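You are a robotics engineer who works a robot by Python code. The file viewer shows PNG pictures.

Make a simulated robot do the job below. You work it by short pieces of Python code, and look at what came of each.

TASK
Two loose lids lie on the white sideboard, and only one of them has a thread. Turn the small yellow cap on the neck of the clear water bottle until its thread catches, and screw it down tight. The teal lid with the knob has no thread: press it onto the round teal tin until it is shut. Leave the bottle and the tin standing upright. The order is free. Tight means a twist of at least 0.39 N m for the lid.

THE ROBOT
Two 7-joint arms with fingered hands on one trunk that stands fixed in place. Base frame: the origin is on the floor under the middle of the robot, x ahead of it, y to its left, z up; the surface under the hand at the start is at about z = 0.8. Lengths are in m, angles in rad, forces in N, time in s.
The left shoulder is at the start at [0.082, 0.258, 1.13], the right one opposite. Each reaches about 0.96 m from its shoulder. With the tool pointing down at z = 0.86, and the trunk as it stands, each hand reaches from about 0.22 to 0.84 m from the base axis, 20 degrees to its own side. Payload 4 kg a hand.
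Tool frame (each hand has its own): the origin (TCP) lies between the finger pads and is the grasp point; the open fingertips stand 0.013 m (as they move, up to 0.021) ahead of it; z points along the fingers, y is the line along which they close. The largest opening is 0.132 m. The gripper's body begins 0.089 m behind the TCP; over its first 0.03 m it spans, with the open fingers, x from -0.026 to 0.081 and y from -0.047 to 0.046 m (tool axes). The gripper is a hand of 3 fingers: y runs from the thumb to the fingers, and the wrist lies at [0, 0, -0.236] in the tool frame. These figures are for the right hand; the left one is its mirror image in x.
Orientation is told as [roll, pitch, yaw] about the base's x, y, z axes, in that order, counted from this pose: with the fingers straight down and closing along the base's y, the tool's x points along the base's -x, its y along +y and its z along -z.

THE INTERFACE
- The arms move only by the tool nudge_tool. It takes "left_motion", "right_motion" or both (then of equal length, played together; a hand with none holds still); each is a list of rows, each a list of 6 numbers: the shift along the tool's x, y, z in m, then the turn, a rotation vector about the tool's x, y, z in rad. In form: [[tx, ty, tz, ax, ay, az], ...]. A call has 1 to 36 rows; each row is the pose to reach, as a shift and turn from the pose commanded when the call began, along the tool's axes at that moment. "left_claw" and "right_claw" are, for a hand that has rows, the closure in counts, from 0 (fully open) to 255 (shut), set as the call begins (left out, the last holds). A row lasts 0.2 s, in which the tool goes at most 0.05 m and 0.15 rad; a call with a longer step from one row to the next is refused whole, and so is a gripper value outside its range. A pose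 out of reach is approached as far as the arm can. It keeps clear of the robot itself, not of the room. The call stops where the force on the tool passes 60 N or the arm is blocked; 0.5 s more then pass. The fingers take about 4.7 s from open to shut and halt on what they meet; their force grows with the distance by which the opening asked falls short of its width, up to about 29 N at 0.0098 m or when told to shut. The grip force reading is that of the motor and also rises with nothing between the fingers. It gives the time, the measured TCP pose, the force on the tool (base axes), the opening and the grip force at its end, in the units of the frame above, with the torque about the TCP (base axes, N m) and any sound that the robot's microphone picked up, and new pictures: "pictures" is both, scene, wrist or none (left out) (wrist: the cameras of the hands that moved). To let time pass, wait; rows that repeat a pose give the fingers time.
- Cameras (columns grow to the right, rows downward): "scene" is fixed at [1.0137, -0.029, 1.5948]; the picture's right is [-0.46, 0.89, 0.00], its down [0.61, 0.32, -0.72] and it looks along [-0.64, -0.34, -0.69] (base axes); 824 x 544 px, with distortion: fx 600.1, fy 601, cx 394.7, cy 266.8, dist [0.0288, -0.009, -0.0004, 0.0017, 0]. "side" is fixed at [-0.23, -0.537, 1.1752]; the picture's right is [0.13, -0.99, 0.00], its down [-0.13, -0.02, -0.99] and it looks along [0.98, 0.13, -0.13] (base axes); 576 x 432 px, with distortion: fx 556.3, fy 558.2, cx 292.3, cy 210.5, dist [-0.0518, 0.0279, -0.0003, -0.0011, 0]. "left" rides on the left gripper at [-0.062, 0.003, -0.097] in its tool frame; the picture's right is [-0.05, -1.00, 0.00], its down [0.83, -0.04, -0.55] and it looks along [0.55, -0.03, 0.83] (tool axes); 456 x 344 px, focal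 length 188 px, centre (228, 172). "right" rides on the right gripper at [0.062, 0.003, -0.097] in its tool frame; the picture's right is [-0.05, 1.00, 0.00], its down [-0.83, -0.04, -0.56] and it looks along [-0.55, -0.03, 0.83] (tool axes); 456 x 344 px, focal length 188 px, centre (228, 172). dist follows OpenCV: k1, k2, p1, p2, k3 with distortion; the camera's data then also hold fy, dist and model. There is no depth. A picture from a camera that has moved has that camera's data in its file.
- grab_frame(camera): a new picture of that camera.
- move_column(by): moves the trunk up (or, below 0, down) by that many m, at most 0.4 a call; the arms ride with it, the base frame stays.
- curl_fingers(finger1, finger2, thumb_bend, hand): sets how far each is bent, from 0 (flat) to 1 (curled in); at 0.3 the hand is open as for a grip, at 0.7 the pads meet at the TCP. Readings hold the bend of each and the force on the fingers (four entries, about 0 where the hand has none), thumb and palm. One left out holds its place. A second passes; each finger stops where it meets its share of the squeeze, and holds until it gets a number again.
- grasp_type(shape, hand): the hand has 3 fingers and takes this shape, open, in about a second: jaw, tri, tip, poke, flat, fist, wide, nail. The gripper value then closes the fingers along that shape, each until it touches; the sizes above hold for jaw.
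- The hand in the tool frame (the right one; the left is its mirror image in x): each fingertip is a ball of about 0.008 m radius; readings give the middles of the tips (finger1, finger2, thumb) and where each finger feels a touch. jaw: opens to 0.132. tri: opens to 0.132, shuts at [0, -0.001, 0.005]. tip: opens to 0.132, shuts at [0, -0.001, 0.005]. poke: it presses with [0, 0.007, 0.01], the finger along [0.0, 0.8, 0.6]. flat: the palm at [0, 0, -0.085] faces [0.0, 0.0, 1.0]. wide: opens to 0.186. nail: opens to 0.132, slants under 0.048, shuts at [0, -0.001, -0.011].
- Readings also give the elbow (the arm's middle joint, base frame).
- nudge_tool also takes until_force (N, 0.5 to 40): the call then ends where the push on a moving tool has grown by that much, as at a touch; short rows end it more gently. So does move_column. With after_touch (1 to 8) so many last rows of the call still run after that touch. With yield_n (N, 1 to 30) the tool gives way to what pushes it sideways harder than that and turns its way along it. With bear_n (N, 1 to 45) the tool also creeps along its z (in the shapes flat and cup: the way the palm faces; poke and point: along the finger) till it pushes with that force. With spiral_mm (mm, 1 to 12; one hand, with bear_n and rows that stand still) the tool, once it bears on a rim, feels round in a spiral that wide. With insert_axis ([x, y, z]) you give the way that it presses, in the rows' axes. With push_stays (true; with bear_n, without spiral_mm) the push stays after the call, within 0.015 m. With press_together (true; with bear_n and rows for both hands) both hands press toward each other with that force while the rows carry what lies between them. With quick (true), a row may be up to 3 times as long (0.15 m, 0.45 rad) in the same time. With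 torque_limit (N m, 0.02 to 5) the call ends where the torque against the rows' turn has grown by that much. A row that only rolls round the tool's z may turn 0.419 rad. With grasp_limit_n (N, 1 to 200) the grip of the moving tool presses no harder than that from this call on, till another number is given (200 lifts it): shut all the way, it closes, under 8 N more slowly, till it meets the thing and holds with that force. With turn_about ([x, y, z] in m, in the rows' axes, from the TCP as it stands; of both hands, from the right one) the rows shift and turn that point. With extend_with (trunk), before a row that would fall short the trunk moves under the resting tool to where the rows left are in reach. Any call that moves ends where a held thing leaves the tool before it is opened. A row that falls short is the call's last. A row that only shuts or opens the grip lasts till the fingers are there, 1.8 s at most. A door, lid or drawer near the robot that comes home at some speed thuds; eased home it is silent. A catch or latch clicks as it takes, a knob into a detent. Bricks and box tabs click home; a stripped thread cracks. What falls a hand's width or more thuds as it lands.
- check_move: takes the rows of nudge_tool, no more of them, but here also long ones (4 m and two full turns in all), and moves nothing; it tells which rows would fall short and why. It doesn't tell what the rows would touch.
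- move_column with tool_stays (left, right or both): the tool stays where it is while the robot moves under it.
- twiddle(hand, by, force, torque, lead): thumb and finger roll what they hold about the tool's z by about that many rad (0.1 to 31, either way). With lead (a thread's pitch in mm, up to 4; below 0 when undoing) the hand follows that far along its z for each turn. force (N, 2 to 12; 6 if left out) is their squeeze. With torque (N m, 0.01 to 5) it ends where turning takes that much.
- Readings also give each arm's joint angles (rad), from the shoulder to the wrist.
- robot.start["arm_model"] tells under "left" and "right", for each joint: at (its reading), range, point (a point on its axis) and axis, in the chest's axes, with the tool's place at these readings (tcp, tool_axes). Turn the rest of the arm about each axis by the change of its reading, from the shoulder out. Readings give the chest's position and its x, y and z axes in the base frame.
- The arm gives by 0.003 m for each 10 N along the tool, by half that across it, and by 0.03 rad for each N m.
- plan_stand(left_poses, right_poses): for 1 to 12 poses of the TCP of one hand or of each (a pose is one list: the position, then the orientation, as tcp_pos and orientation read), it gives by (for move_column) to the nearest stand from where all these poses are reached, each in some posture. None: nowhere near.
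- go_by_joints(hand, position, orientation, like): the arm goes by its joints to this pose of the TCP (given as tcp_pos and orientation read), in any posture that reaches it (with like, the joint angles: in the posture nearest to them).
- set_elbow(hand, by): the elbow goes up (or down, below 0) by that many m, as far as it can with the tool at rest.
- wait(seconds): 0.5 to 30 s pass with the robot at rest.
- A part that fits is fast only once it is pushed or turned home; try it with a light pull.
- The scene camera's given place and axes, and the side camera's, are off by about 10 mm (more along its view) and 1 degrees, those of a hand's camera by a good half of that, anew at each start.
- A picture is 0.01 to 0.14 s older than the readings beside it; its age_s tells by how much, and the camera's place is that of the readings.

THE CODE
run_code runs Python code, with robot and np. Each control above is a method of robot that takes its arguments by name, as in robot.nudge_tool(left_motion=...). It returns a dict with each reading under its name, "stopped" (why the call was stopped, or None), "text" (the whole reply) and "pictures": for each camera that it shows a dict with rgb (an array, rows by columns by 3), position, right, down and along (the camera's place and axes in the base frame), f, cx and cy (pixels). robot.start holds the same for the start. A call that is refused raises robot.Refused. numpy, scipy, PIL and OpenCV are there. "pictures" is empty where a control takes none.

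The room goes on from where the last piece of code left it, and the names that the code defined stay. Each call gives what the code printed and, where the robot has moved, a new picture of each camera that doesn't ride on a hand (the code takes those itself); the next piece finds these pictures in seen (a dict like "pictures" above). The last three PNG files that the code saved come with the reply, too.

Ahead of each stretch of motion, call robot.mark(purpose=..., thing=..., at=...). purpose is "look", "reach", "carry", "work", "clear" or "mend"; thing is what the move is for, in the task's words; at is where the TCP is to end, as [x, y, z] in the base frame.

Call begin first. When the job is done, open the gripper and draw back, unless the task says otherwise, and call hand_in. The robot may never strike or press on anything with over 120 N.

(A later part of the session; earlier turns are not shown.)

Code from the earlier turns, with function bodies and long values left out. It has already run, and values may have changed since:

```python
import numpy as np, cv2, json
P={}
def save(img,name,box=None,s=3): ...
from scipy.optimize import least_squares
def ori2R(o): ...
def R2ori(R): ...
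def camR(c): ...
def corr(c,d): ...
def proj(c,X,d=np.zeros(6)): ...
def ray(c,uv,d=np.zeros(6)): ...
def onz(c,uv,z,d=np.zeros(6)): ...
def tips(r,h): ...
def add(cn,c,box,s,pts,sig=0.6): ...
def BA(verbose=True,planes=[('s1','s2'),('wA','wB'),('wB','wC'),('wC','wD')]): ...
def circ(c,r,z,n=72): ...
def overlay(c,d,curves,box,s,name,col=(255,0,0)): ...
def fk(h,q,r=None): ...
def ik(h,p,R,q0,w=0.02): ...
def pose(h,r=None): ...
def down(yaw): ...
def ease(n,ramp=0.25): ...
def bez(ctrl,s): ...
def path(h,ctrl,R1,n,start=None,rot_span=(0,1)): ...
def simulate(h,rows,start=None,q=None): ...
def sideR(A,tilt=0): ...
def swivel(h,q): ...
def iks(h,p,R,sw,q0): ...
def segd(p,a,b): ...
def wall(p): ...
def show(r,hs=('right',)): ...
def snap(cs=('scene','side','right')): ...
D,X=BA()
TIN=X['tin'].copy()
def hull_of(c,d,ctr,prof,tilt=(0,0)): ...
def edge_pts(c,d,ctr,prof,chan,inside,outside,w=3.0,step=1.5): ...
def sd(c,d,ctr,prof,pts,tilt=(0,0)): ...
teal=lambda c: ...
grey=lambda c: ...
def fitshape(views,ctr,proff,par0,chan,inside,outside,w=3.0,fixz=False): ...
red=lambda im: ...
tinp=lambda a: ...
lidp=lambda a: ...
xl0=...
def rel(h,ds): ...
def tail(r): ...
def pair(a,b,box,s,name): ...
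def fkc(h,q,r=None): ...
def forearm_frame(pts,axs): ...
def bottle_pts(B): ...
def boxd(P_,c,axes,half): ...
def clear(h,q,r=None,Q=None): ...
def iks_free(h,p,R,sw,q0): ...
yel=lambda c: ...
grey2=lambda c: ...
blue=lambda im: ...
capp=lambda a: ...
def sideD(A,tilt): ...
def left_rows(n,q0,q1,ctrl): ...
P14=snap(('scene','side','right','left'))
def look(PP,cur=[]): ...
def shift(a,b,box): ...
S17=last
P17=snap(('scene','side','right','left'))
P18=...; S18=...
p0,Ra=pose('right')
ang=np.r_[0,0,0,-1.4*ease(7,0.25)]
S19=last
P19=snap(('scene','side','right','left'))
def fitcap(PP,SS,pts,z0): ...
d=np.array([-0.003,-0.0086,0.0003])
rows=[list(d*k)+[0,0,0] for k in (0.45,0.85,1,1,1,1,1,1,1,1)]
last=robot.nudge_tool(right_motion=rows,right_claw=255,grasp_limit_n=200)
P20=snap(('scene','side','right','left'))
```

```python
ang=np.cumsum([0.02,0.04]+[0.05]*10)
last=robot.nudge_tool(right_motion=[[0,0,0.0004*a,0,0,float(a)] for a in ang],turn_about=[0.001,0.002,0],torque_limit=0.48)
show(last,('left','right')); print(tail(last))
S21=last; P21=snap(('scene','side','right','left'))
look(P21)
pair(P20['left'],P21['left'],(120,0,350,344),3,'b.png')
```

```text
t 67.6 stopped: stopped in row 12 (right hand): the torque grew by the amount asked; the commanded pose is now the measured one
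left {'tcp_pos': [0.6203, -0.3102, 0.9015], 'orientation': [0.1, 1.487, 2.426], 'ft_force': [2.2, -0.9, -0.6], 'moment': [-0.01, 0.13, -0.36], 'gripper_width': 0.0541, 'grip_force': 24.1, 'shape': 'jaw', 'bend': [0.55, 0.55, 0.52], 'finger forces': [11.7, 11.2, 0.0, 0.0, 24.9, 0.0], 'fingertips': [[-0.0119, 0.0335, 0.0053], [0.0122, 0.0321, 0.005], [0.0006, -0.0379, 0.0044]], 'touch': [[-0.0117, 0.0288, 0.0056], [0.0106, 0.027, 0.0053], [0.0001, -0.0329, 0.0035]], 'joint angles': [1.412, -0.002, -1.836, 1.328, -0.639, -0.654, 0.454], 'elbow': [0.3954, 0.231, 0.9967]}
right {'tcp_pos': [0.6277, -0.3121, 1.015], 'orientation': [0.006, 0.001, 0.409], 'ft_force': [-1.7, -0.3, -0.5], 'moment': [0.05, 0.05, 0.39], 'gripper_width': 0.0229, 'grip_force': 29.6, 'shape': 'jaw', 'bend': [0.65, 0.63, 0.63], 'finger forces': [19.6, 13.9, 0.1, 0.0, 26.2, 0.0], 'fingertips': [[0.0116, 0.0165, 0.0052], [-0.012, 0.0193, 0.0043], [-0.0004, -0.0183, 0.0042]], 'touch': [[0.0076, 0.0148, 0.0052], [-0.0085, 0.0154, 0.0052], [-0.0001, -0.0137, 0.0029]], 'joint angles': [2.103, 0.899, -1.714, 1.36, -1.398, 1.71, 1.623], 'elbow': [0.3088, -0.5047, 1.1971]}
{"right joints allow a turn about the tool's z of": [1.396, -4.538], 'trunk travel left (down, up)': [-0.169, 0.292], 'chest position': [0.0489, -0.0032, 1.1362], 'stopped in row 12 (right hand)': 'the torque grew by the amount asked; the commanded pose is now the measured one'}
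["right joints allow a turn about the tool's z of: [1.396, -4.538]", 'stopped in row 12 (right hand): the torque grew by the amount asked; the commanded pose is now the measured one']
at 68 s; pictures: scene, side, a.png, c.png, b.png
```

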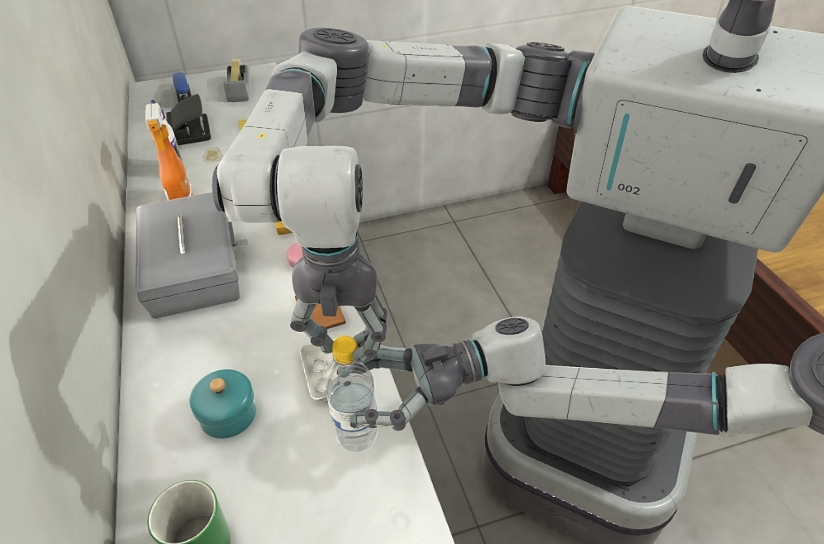

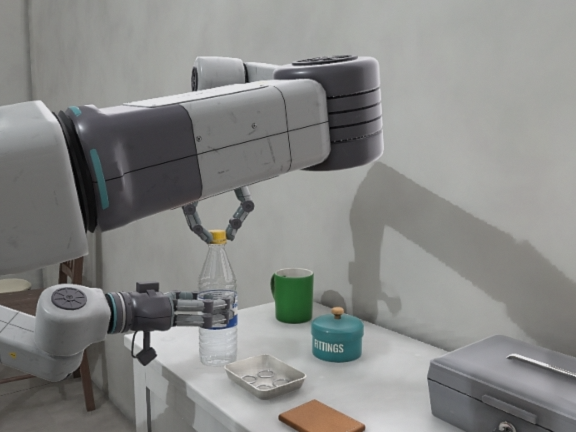

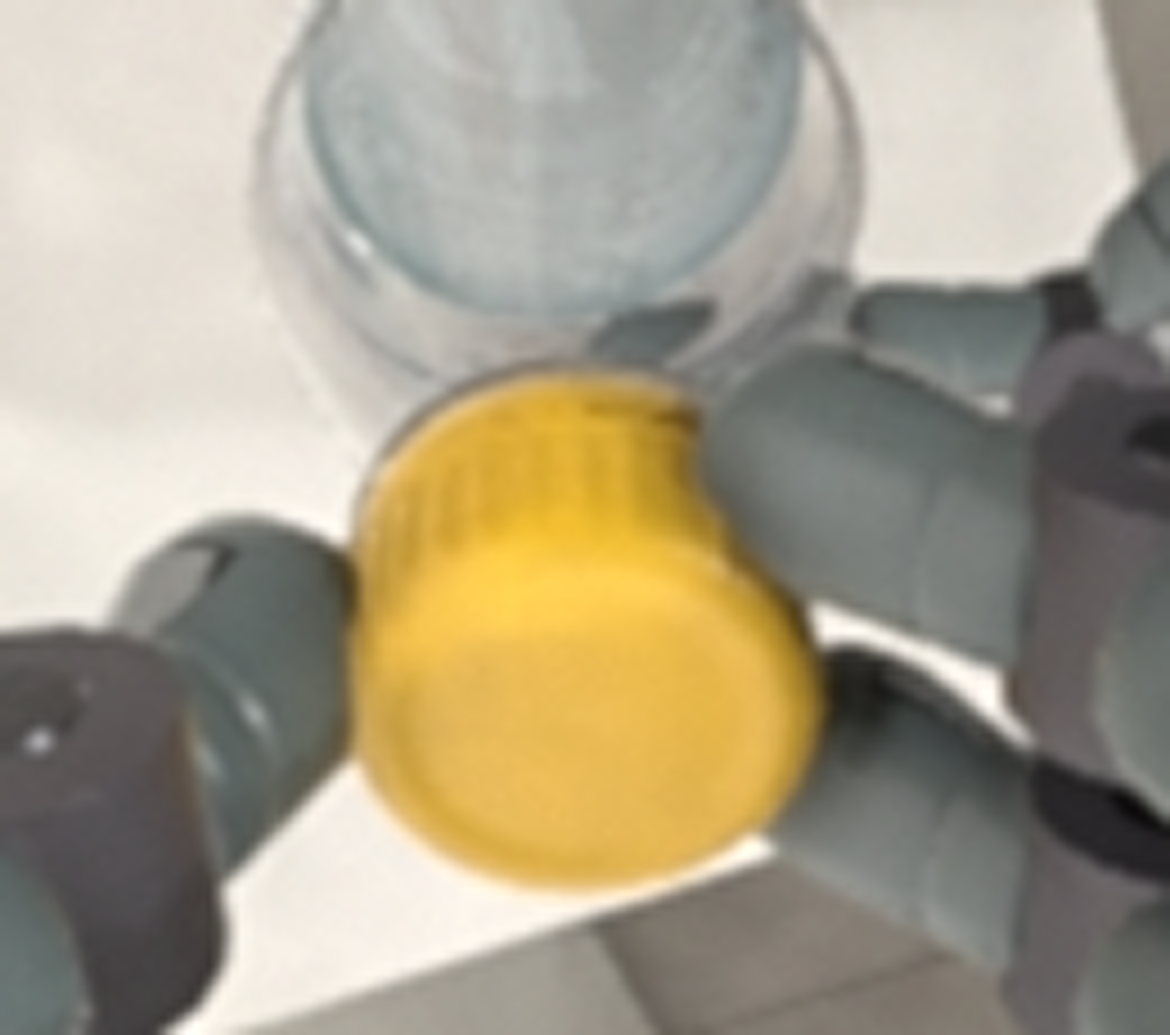

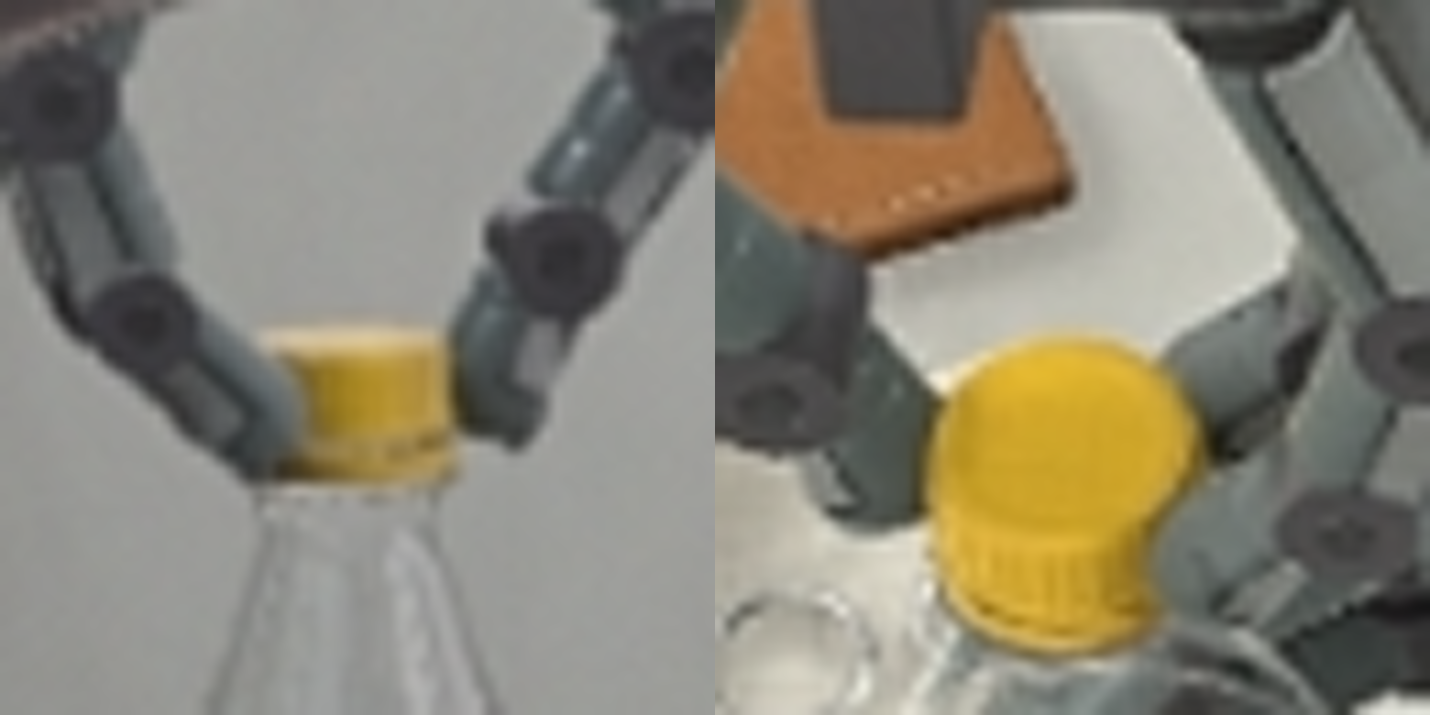

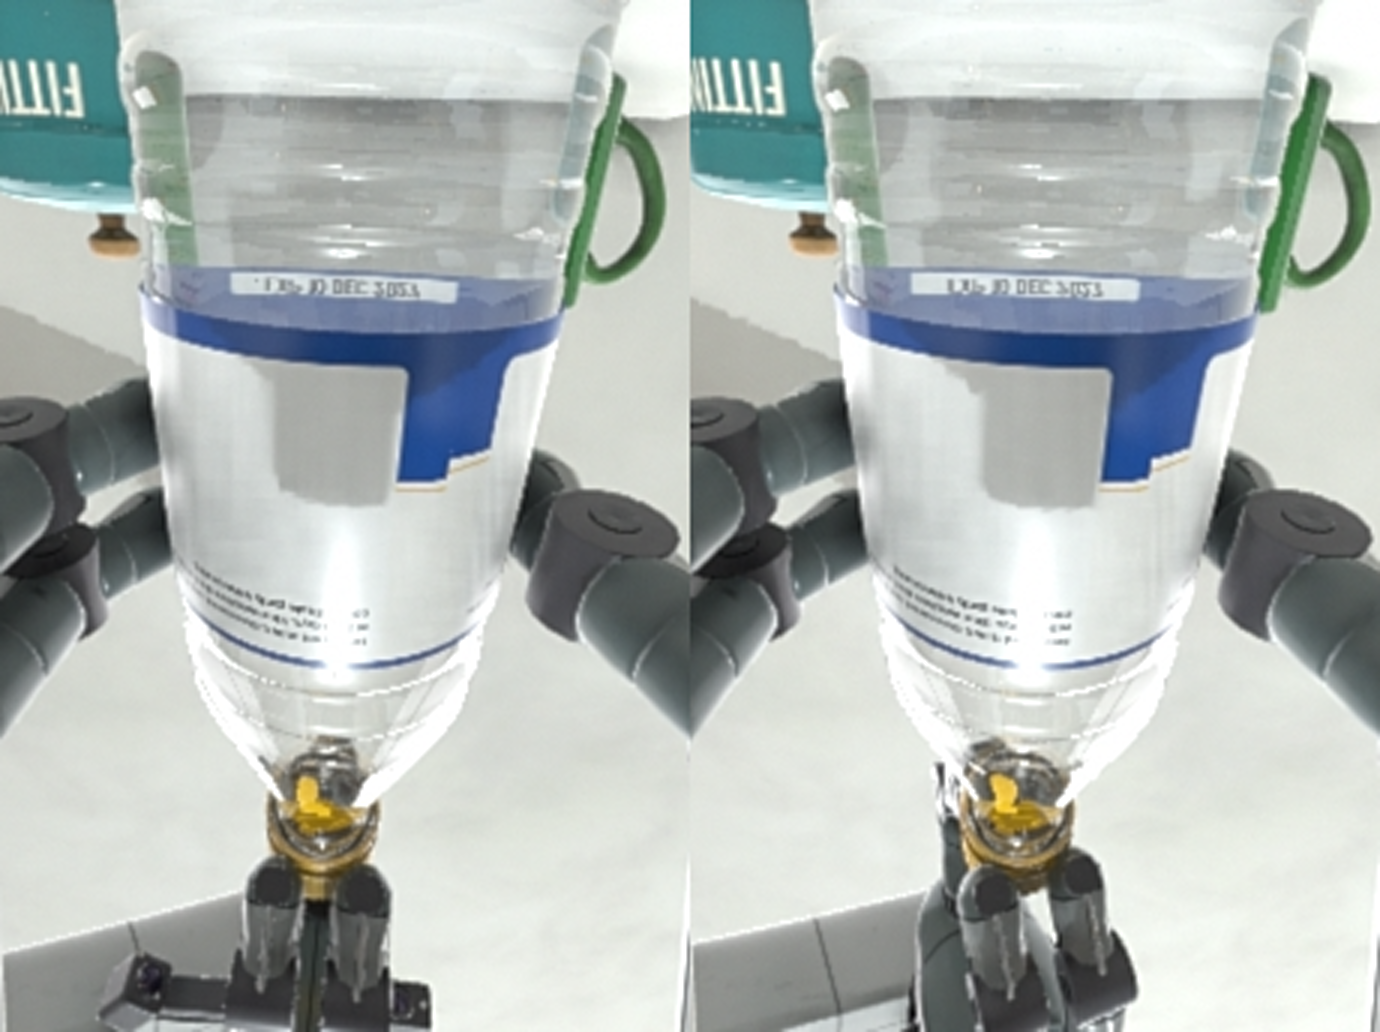

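```python
last=robot.nudge_tool(right_motion=[[0,0,0,0,0,a] for a in (0.025,0.05,0.07,0.07)],turn_about=[-0.001,0.002,0],torque_limit=0.25)
show(last,('left','right')); print(tail(last))
S22=last; P22=snap(('scene','side','right','left'))
ms=[robot.grab_frame(camera='side') for _ in range(3)]
print([(m.get('right_moment'),m.get('left_moment')) for m in ms])
look(P22)
```

```text
t 68.6 stopped: None
left {'tcp_pos': [0.6206, -0.3096, 0.9005], 'orientation': [0.107, 1.487, 2.428], 'ft_force': [2.5, 1.5, 0.4], 'moment': [-0.09, 0.13, -0.49], 'gripper_width': 0.0541, 'grip_force': 24.4, 'shape': 'jaw', 'bend': [0.55, 0.55, 0.52], 'finger forces': [11.9, 11.3, 0.1, 0.0, 26.1, 0.0], 'fingertips': [[-0.0119, 0.0335, 0.0053], [0.0122, 0.0321, 0.005], [-0.0005, -0.0394, 0.0039]], 'touch': [[-0.0129, 0.0276, 0.0055], [0.0111, 0.0274, 0.0056], [0.0002, -0.0326, 0.0026]], 'joint angles': [1.41, 0.002, -1.836, 1.33, -0.642, -0.653, 0.456], 'elbow': [0.3967, 0.2282, 0.996]}
right {'tcp_pos': [0.6267, -0.3097, 1.0147], 'orientation': [0.01, -0.001, 0.345], 'ft_force': [-1.6, -0.9, 1.6], 'moment': [0.0, 0.03, 0.51], 'gripper_width': 0.0226, 'grip_force': 28.4, 'shape': 'jaw', 'bend': [0.65, 0.63, 0.63], 'finger forces': [21.1, 14.0, 0.0, 0.1, 28.5, 0.1], 'fingertips': [[0.0116, 0.0165, 0.0052], [-0.012, 0.0193, 0.0043], [-0.0004, -0.0183, 0.0042]], 'touch': [[0.008, 0.0132, 0.005], [-0.0091, 0.0152, 0.0048], [-0.0005, -0.0144, 0.0031]], 'joint angles': [2.101, 0.902, -1.712, 1.367, -1.4, 1.705, 1.689], 'elbow': [0.3073, -0.5058, 1.197]}
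{"right joints allow a turn about the tool's z of": [1.222, -4.712], 'trunk travel left (down, up)': [-0.169, 0.292], 'chest position': [0.0488, -0.003, 1.1363]}
["right joints allow a turn about the tool's z of: [1.222, -4.712]"]
[(None, None), (None, None), (None, None)]
at 69 s; pictures: scene, side, a.png, b.png, c.png
```

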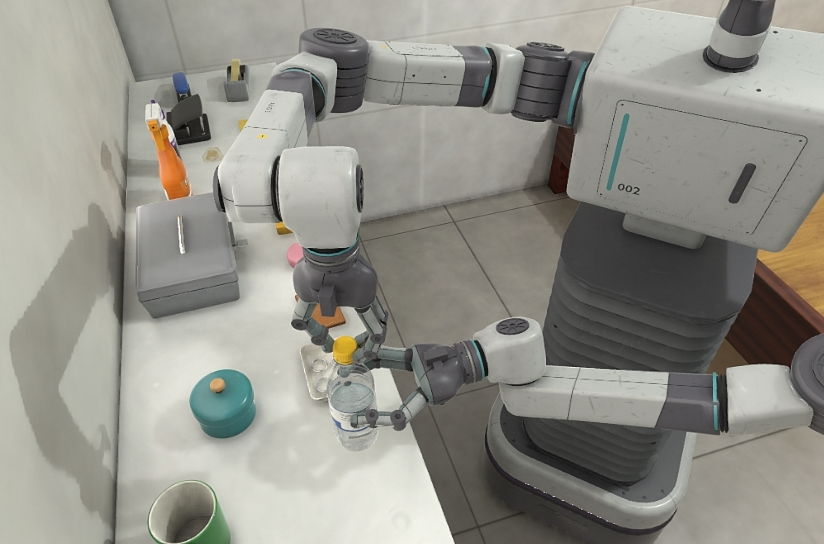

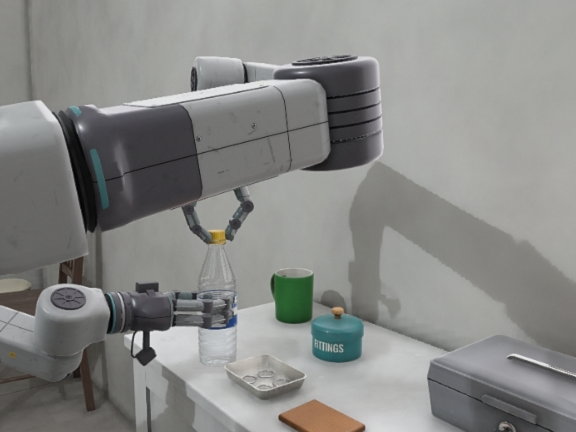

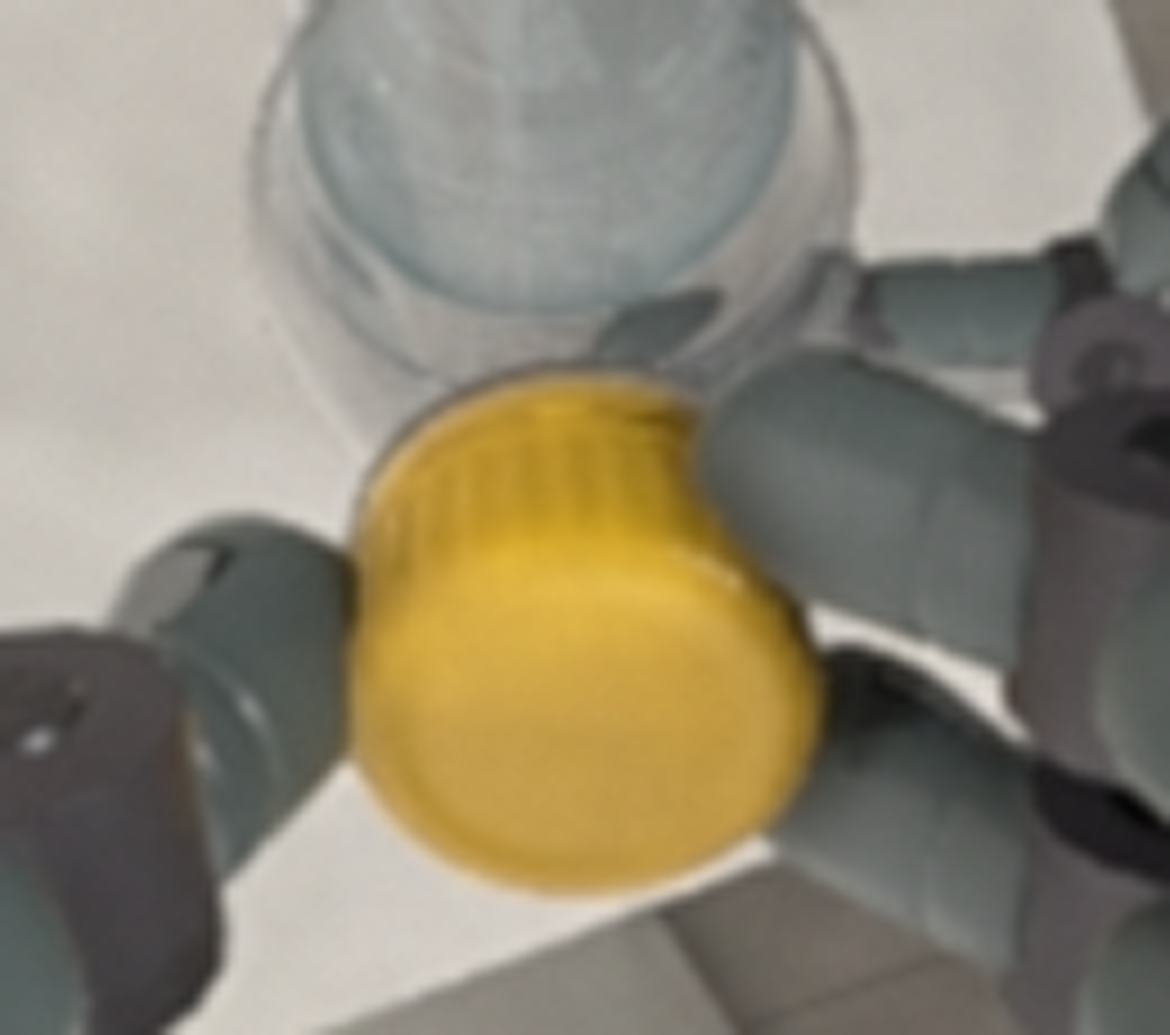

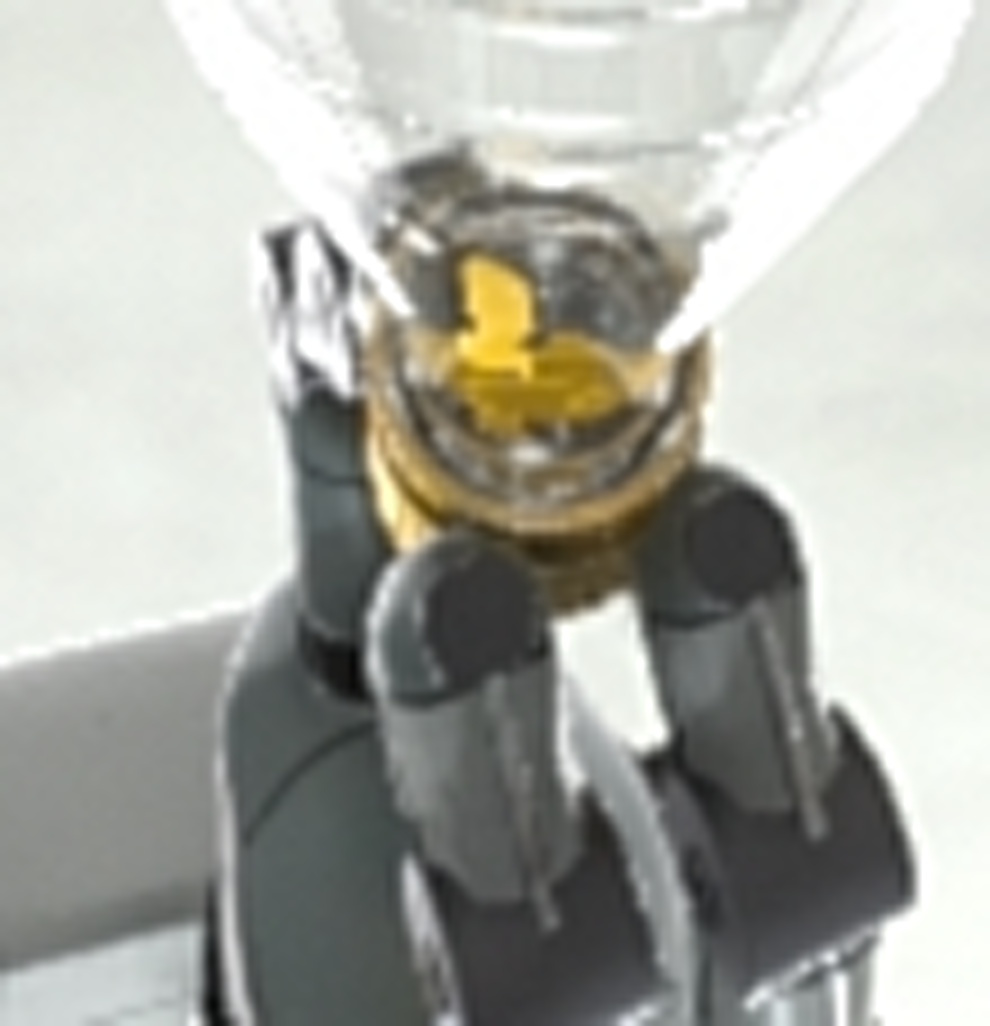

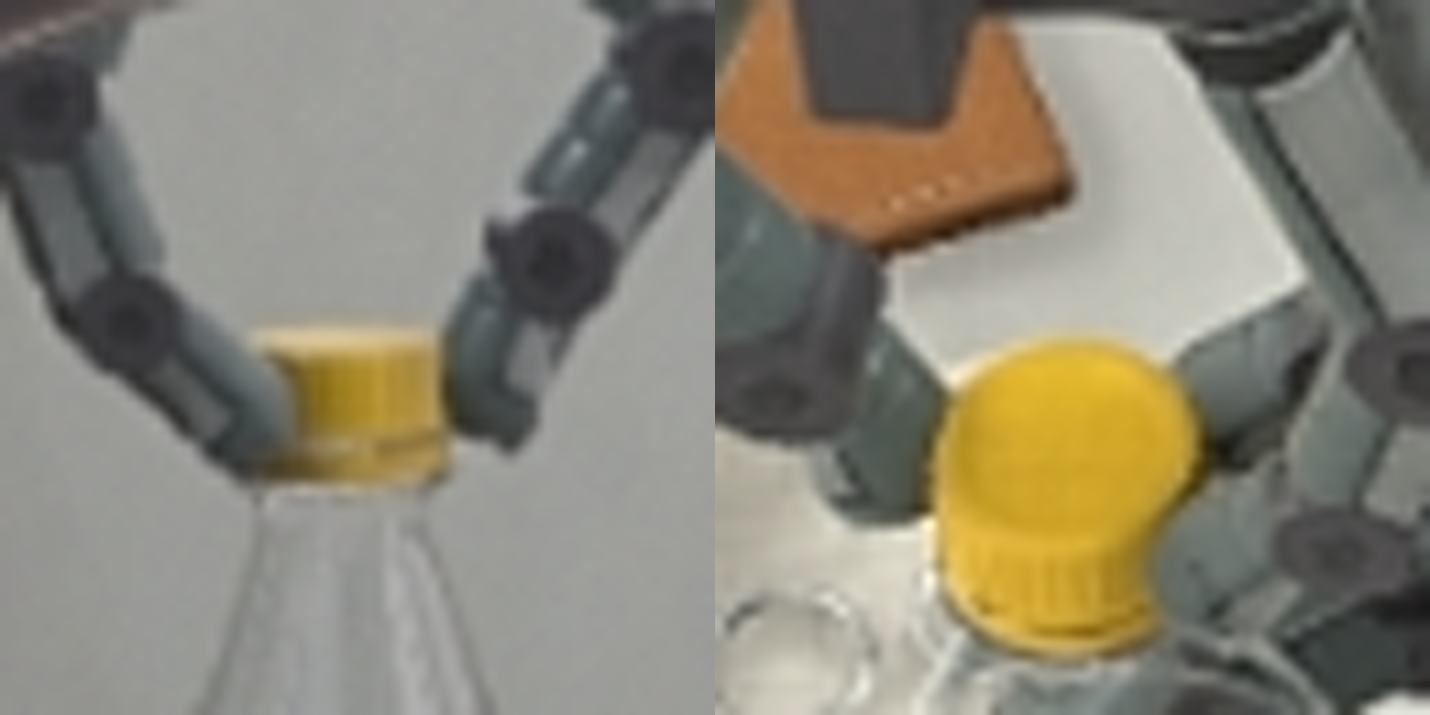

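```python
p0,Ra=pose('right')
robot.mark(purpose='clear',thing='small yellow cap',at=(p0+[-0.02,0,0.13]).tolist())
rows=[[0]*6]*4+path('right',[p0+[0,0,0.08],p0+[-0.02,0,0.13]],None,8)
last=robot.nudge_tool(right_motion=rows,right_claw=120)
show(last,('left','right')); print(tail(last))
if last['stopped'] is None:
    p0,Ra=pose('left'); tg=p0-Ra[:,2]*0.16+[0,0,0.02]
    robot.mark(purpose='clear',thing='clear water bottle',at=tg.tolist())
    rows=[[0]*6]*5+path('left',[p0-Ra[:,2]*0.09,tg],None,9)
    last=robot.nudge_tool(left_motion=rows,left_claw=20)
    show(last,('left',)); print(tail(last))
P23=snap(('scene','side','right','left'))
pair(P['side'],P23['side'],(170,220,430,432),3,'a.png')
pair(P['scene'],P23['scene'],(110,40,460,544),2,'b.png')
save(P23['left']['rgb'][::-1,::-1],'c.png',box=(120,100,360,344),s=5)
fitshape([('scene',P23['scene']),('side',P23['side'])],np.r_[TIN[:2],0.835],lambda a:lidp(xl0[3:]),[],red,teal,grey);
```

```text
max step 0.022 0.0
t 72.6 stopped: None
left {'tcp_pos': [0.6203, -0.3101, 0.9002], 'orientation': [0.064, 1.487, 2.403], 'ft_force': [-1.4, -0.9, -0.3], 'moment': [0.02, -0.01, -0.02], 'gripper_width': 0.0537, 'grip_force': 23.9, 'shape': 'jaw', 'bend': [0.55, 0.55, 0.53], 'finger forces': [11.4, 11.5, 0.0, 0.0, 22.5, 0.1], 'fingertips': [[-0.0119, 0.0335, 0.0053], [0.0117, 0.0337, 0.0053], [-0.0005, -0.038, 0.0039]], 'touch': [[-0.0112, 0.0284, 0.0065], [0.0113, 0.0272, 0.006], [0.0003, -0.0331, 0.0039]], 'joint angles': [1.407, -0.005, -1.84, 1.328, -0.63, -0.672, 0.443], 'elbow': [0.3951, 0.2271, 0.9969]}
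right {'tcp_pos': [0.6073, -0.3114, 1.1442], 'orientation': [0.006, -0.004, 0.329], 'ft_force': [-1.0, -0.4, 0.3], 'moment': [-0.01, 0.03, 0.02], 'gripper_width': 0.0692, 'grip_force': 0.0, 'shape': 'jaw', 'bend': [0.49, 0.49, 0.49], 'finger forces': [0.1, 0.0, 0.0, 0.1, 0.1, 0.0], 'fingertips': [[0.0116, 0.0435, 0.0051], [-0.0119, 0.042, 0.0066], [-0.0002, -0.044, 0.0036]], 'joint angles': [2.295, 0.84, -1.682, 1.255, -1.323, 1.92, 1.682], 'elbow': [0.3001, -0.4926, 1.2497]}
{"right joints allow a turn about the tool's z of": [1.222, -4.538], 'trunk travel left (down, up)': [-0.169, 0.292], 'chest position': [0.0483, -0.003, 1.1368]}
["right joints allow a turn about the tool's z of: [1.222, -4.538]"]
max step 0.0241 0.0
t 77.2 stopped: None
left {'tcp_pos': [0.5084, -0.196, 0.9328], 'orientation': [0.061, 1.486, 2.402], 'ft_force': [0.2, -0.3, -0.3], 'moment': [-0.02, -0.02, 0.01], 'gripper_width': 0.1226, 'grip_force': 0.1, 'shape': 'jaw', 'bend': [0.33, 0.33, 0.33], 'finger forces': [0.1, 0.0, 0.0, 0.0, 0.1, 0.0], 'fingertips': [[-0.0115, 0.069, 0.0057], [0.0123, 0.0693, 0.0054], [-0.0001, -0.0702, 0.0049]], 'joint angles': [1.435, 0.344, -1.908, 1.974, -0.593, -0.953, 0.267], 'elbow': [0.3922, 0.3456, 1.0053]}
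{"left joints allow a turn about the tool's z of": [4.189, -3.665], 'trunk travel left (down, up)': [-0.169, 0.292], 'chest position': [0.0477, -0.002, 1.1362]}
["left joints allow a turn about the tool's z of: [4.189, -3.665]"]
[ 0.6831 -0.5055  0.8349] [89, 54] rms 0.33
at 77 s; pictures: scene, side, a.png, b.png, c.png
```

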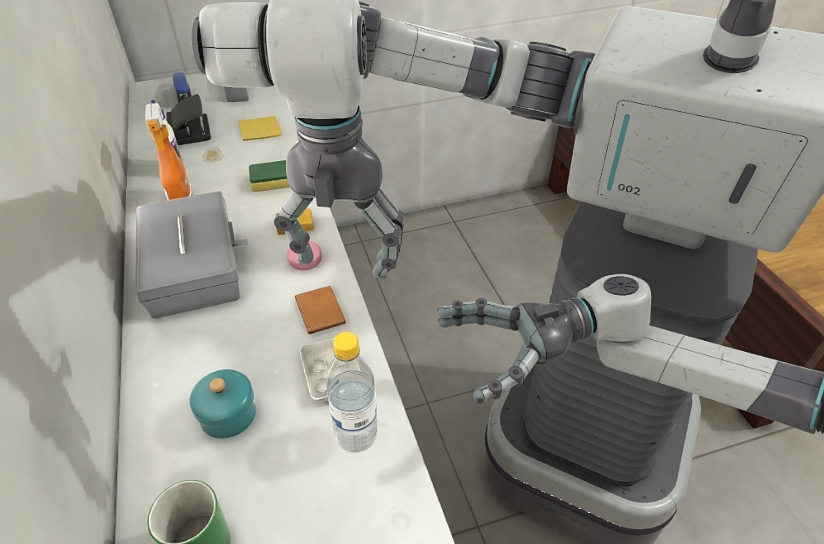

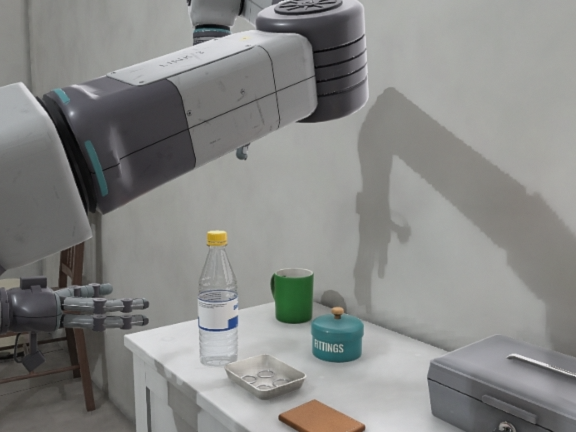

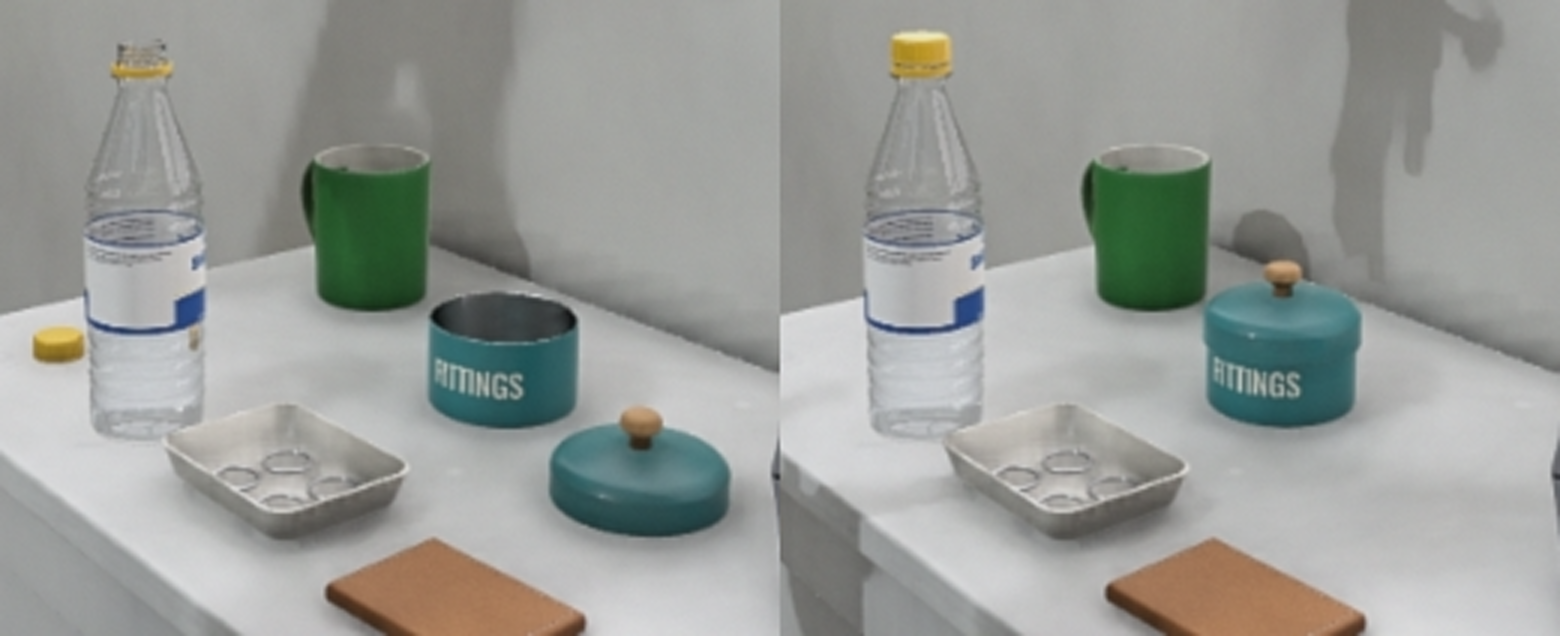

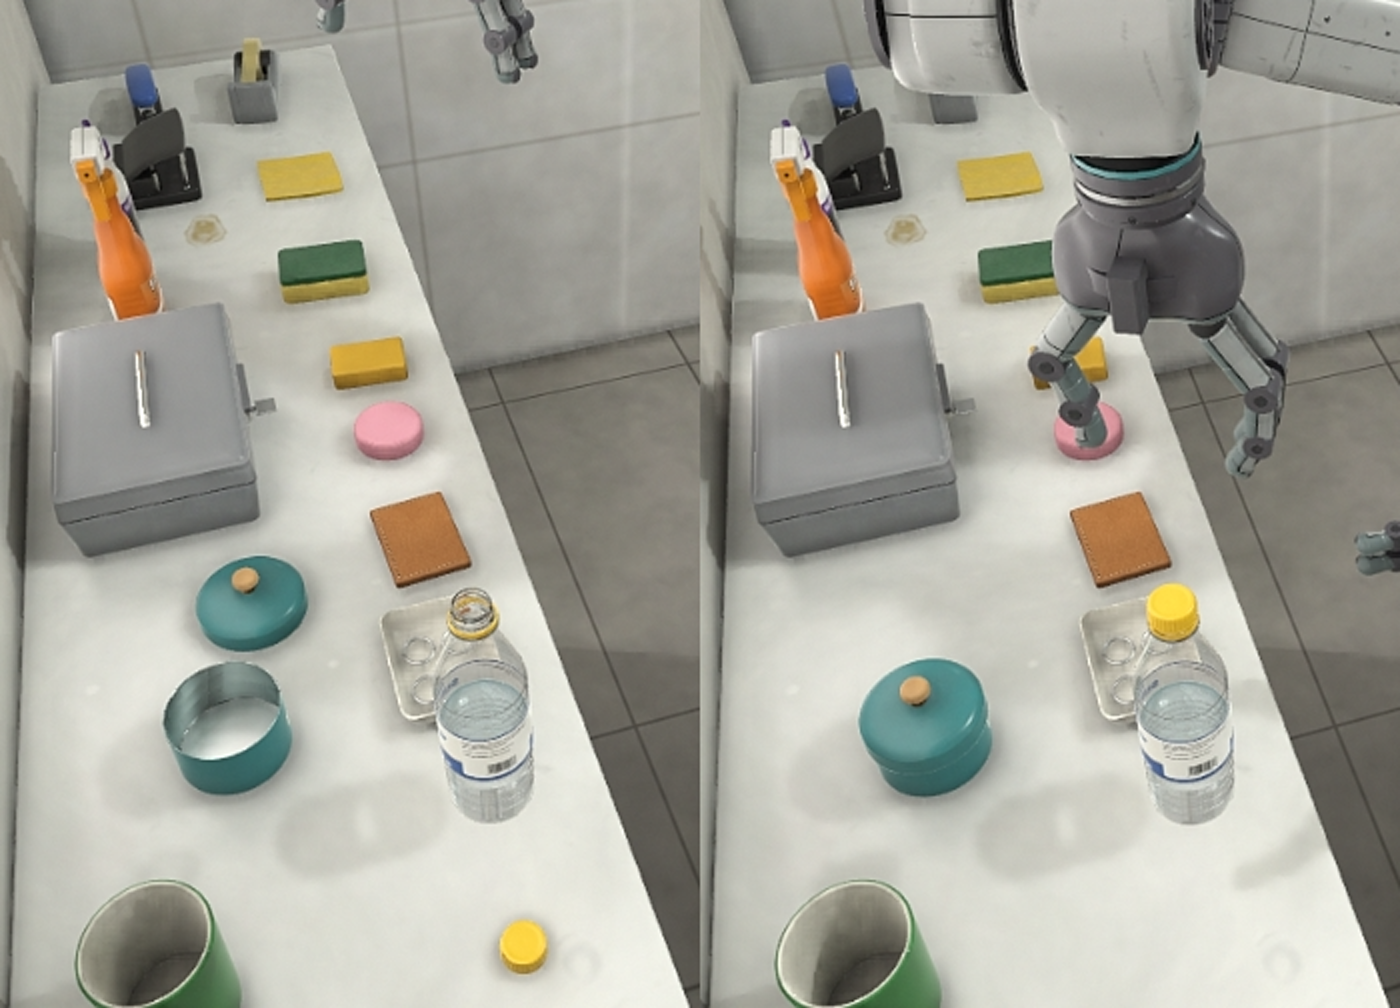

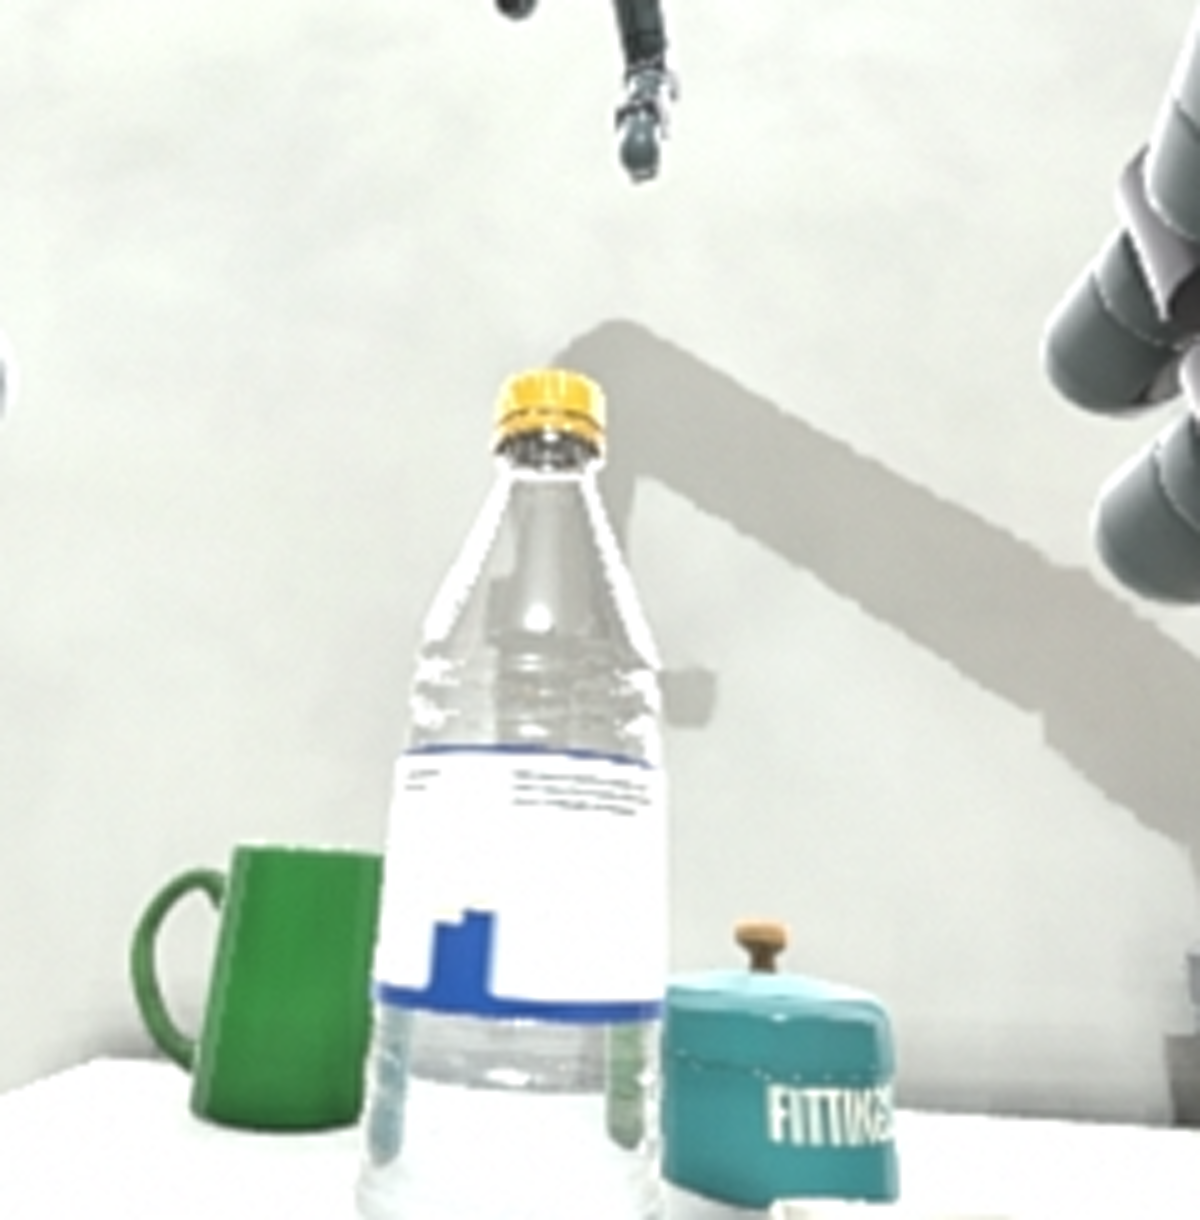

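Request:
hand_in()

```text
Handed in.
```

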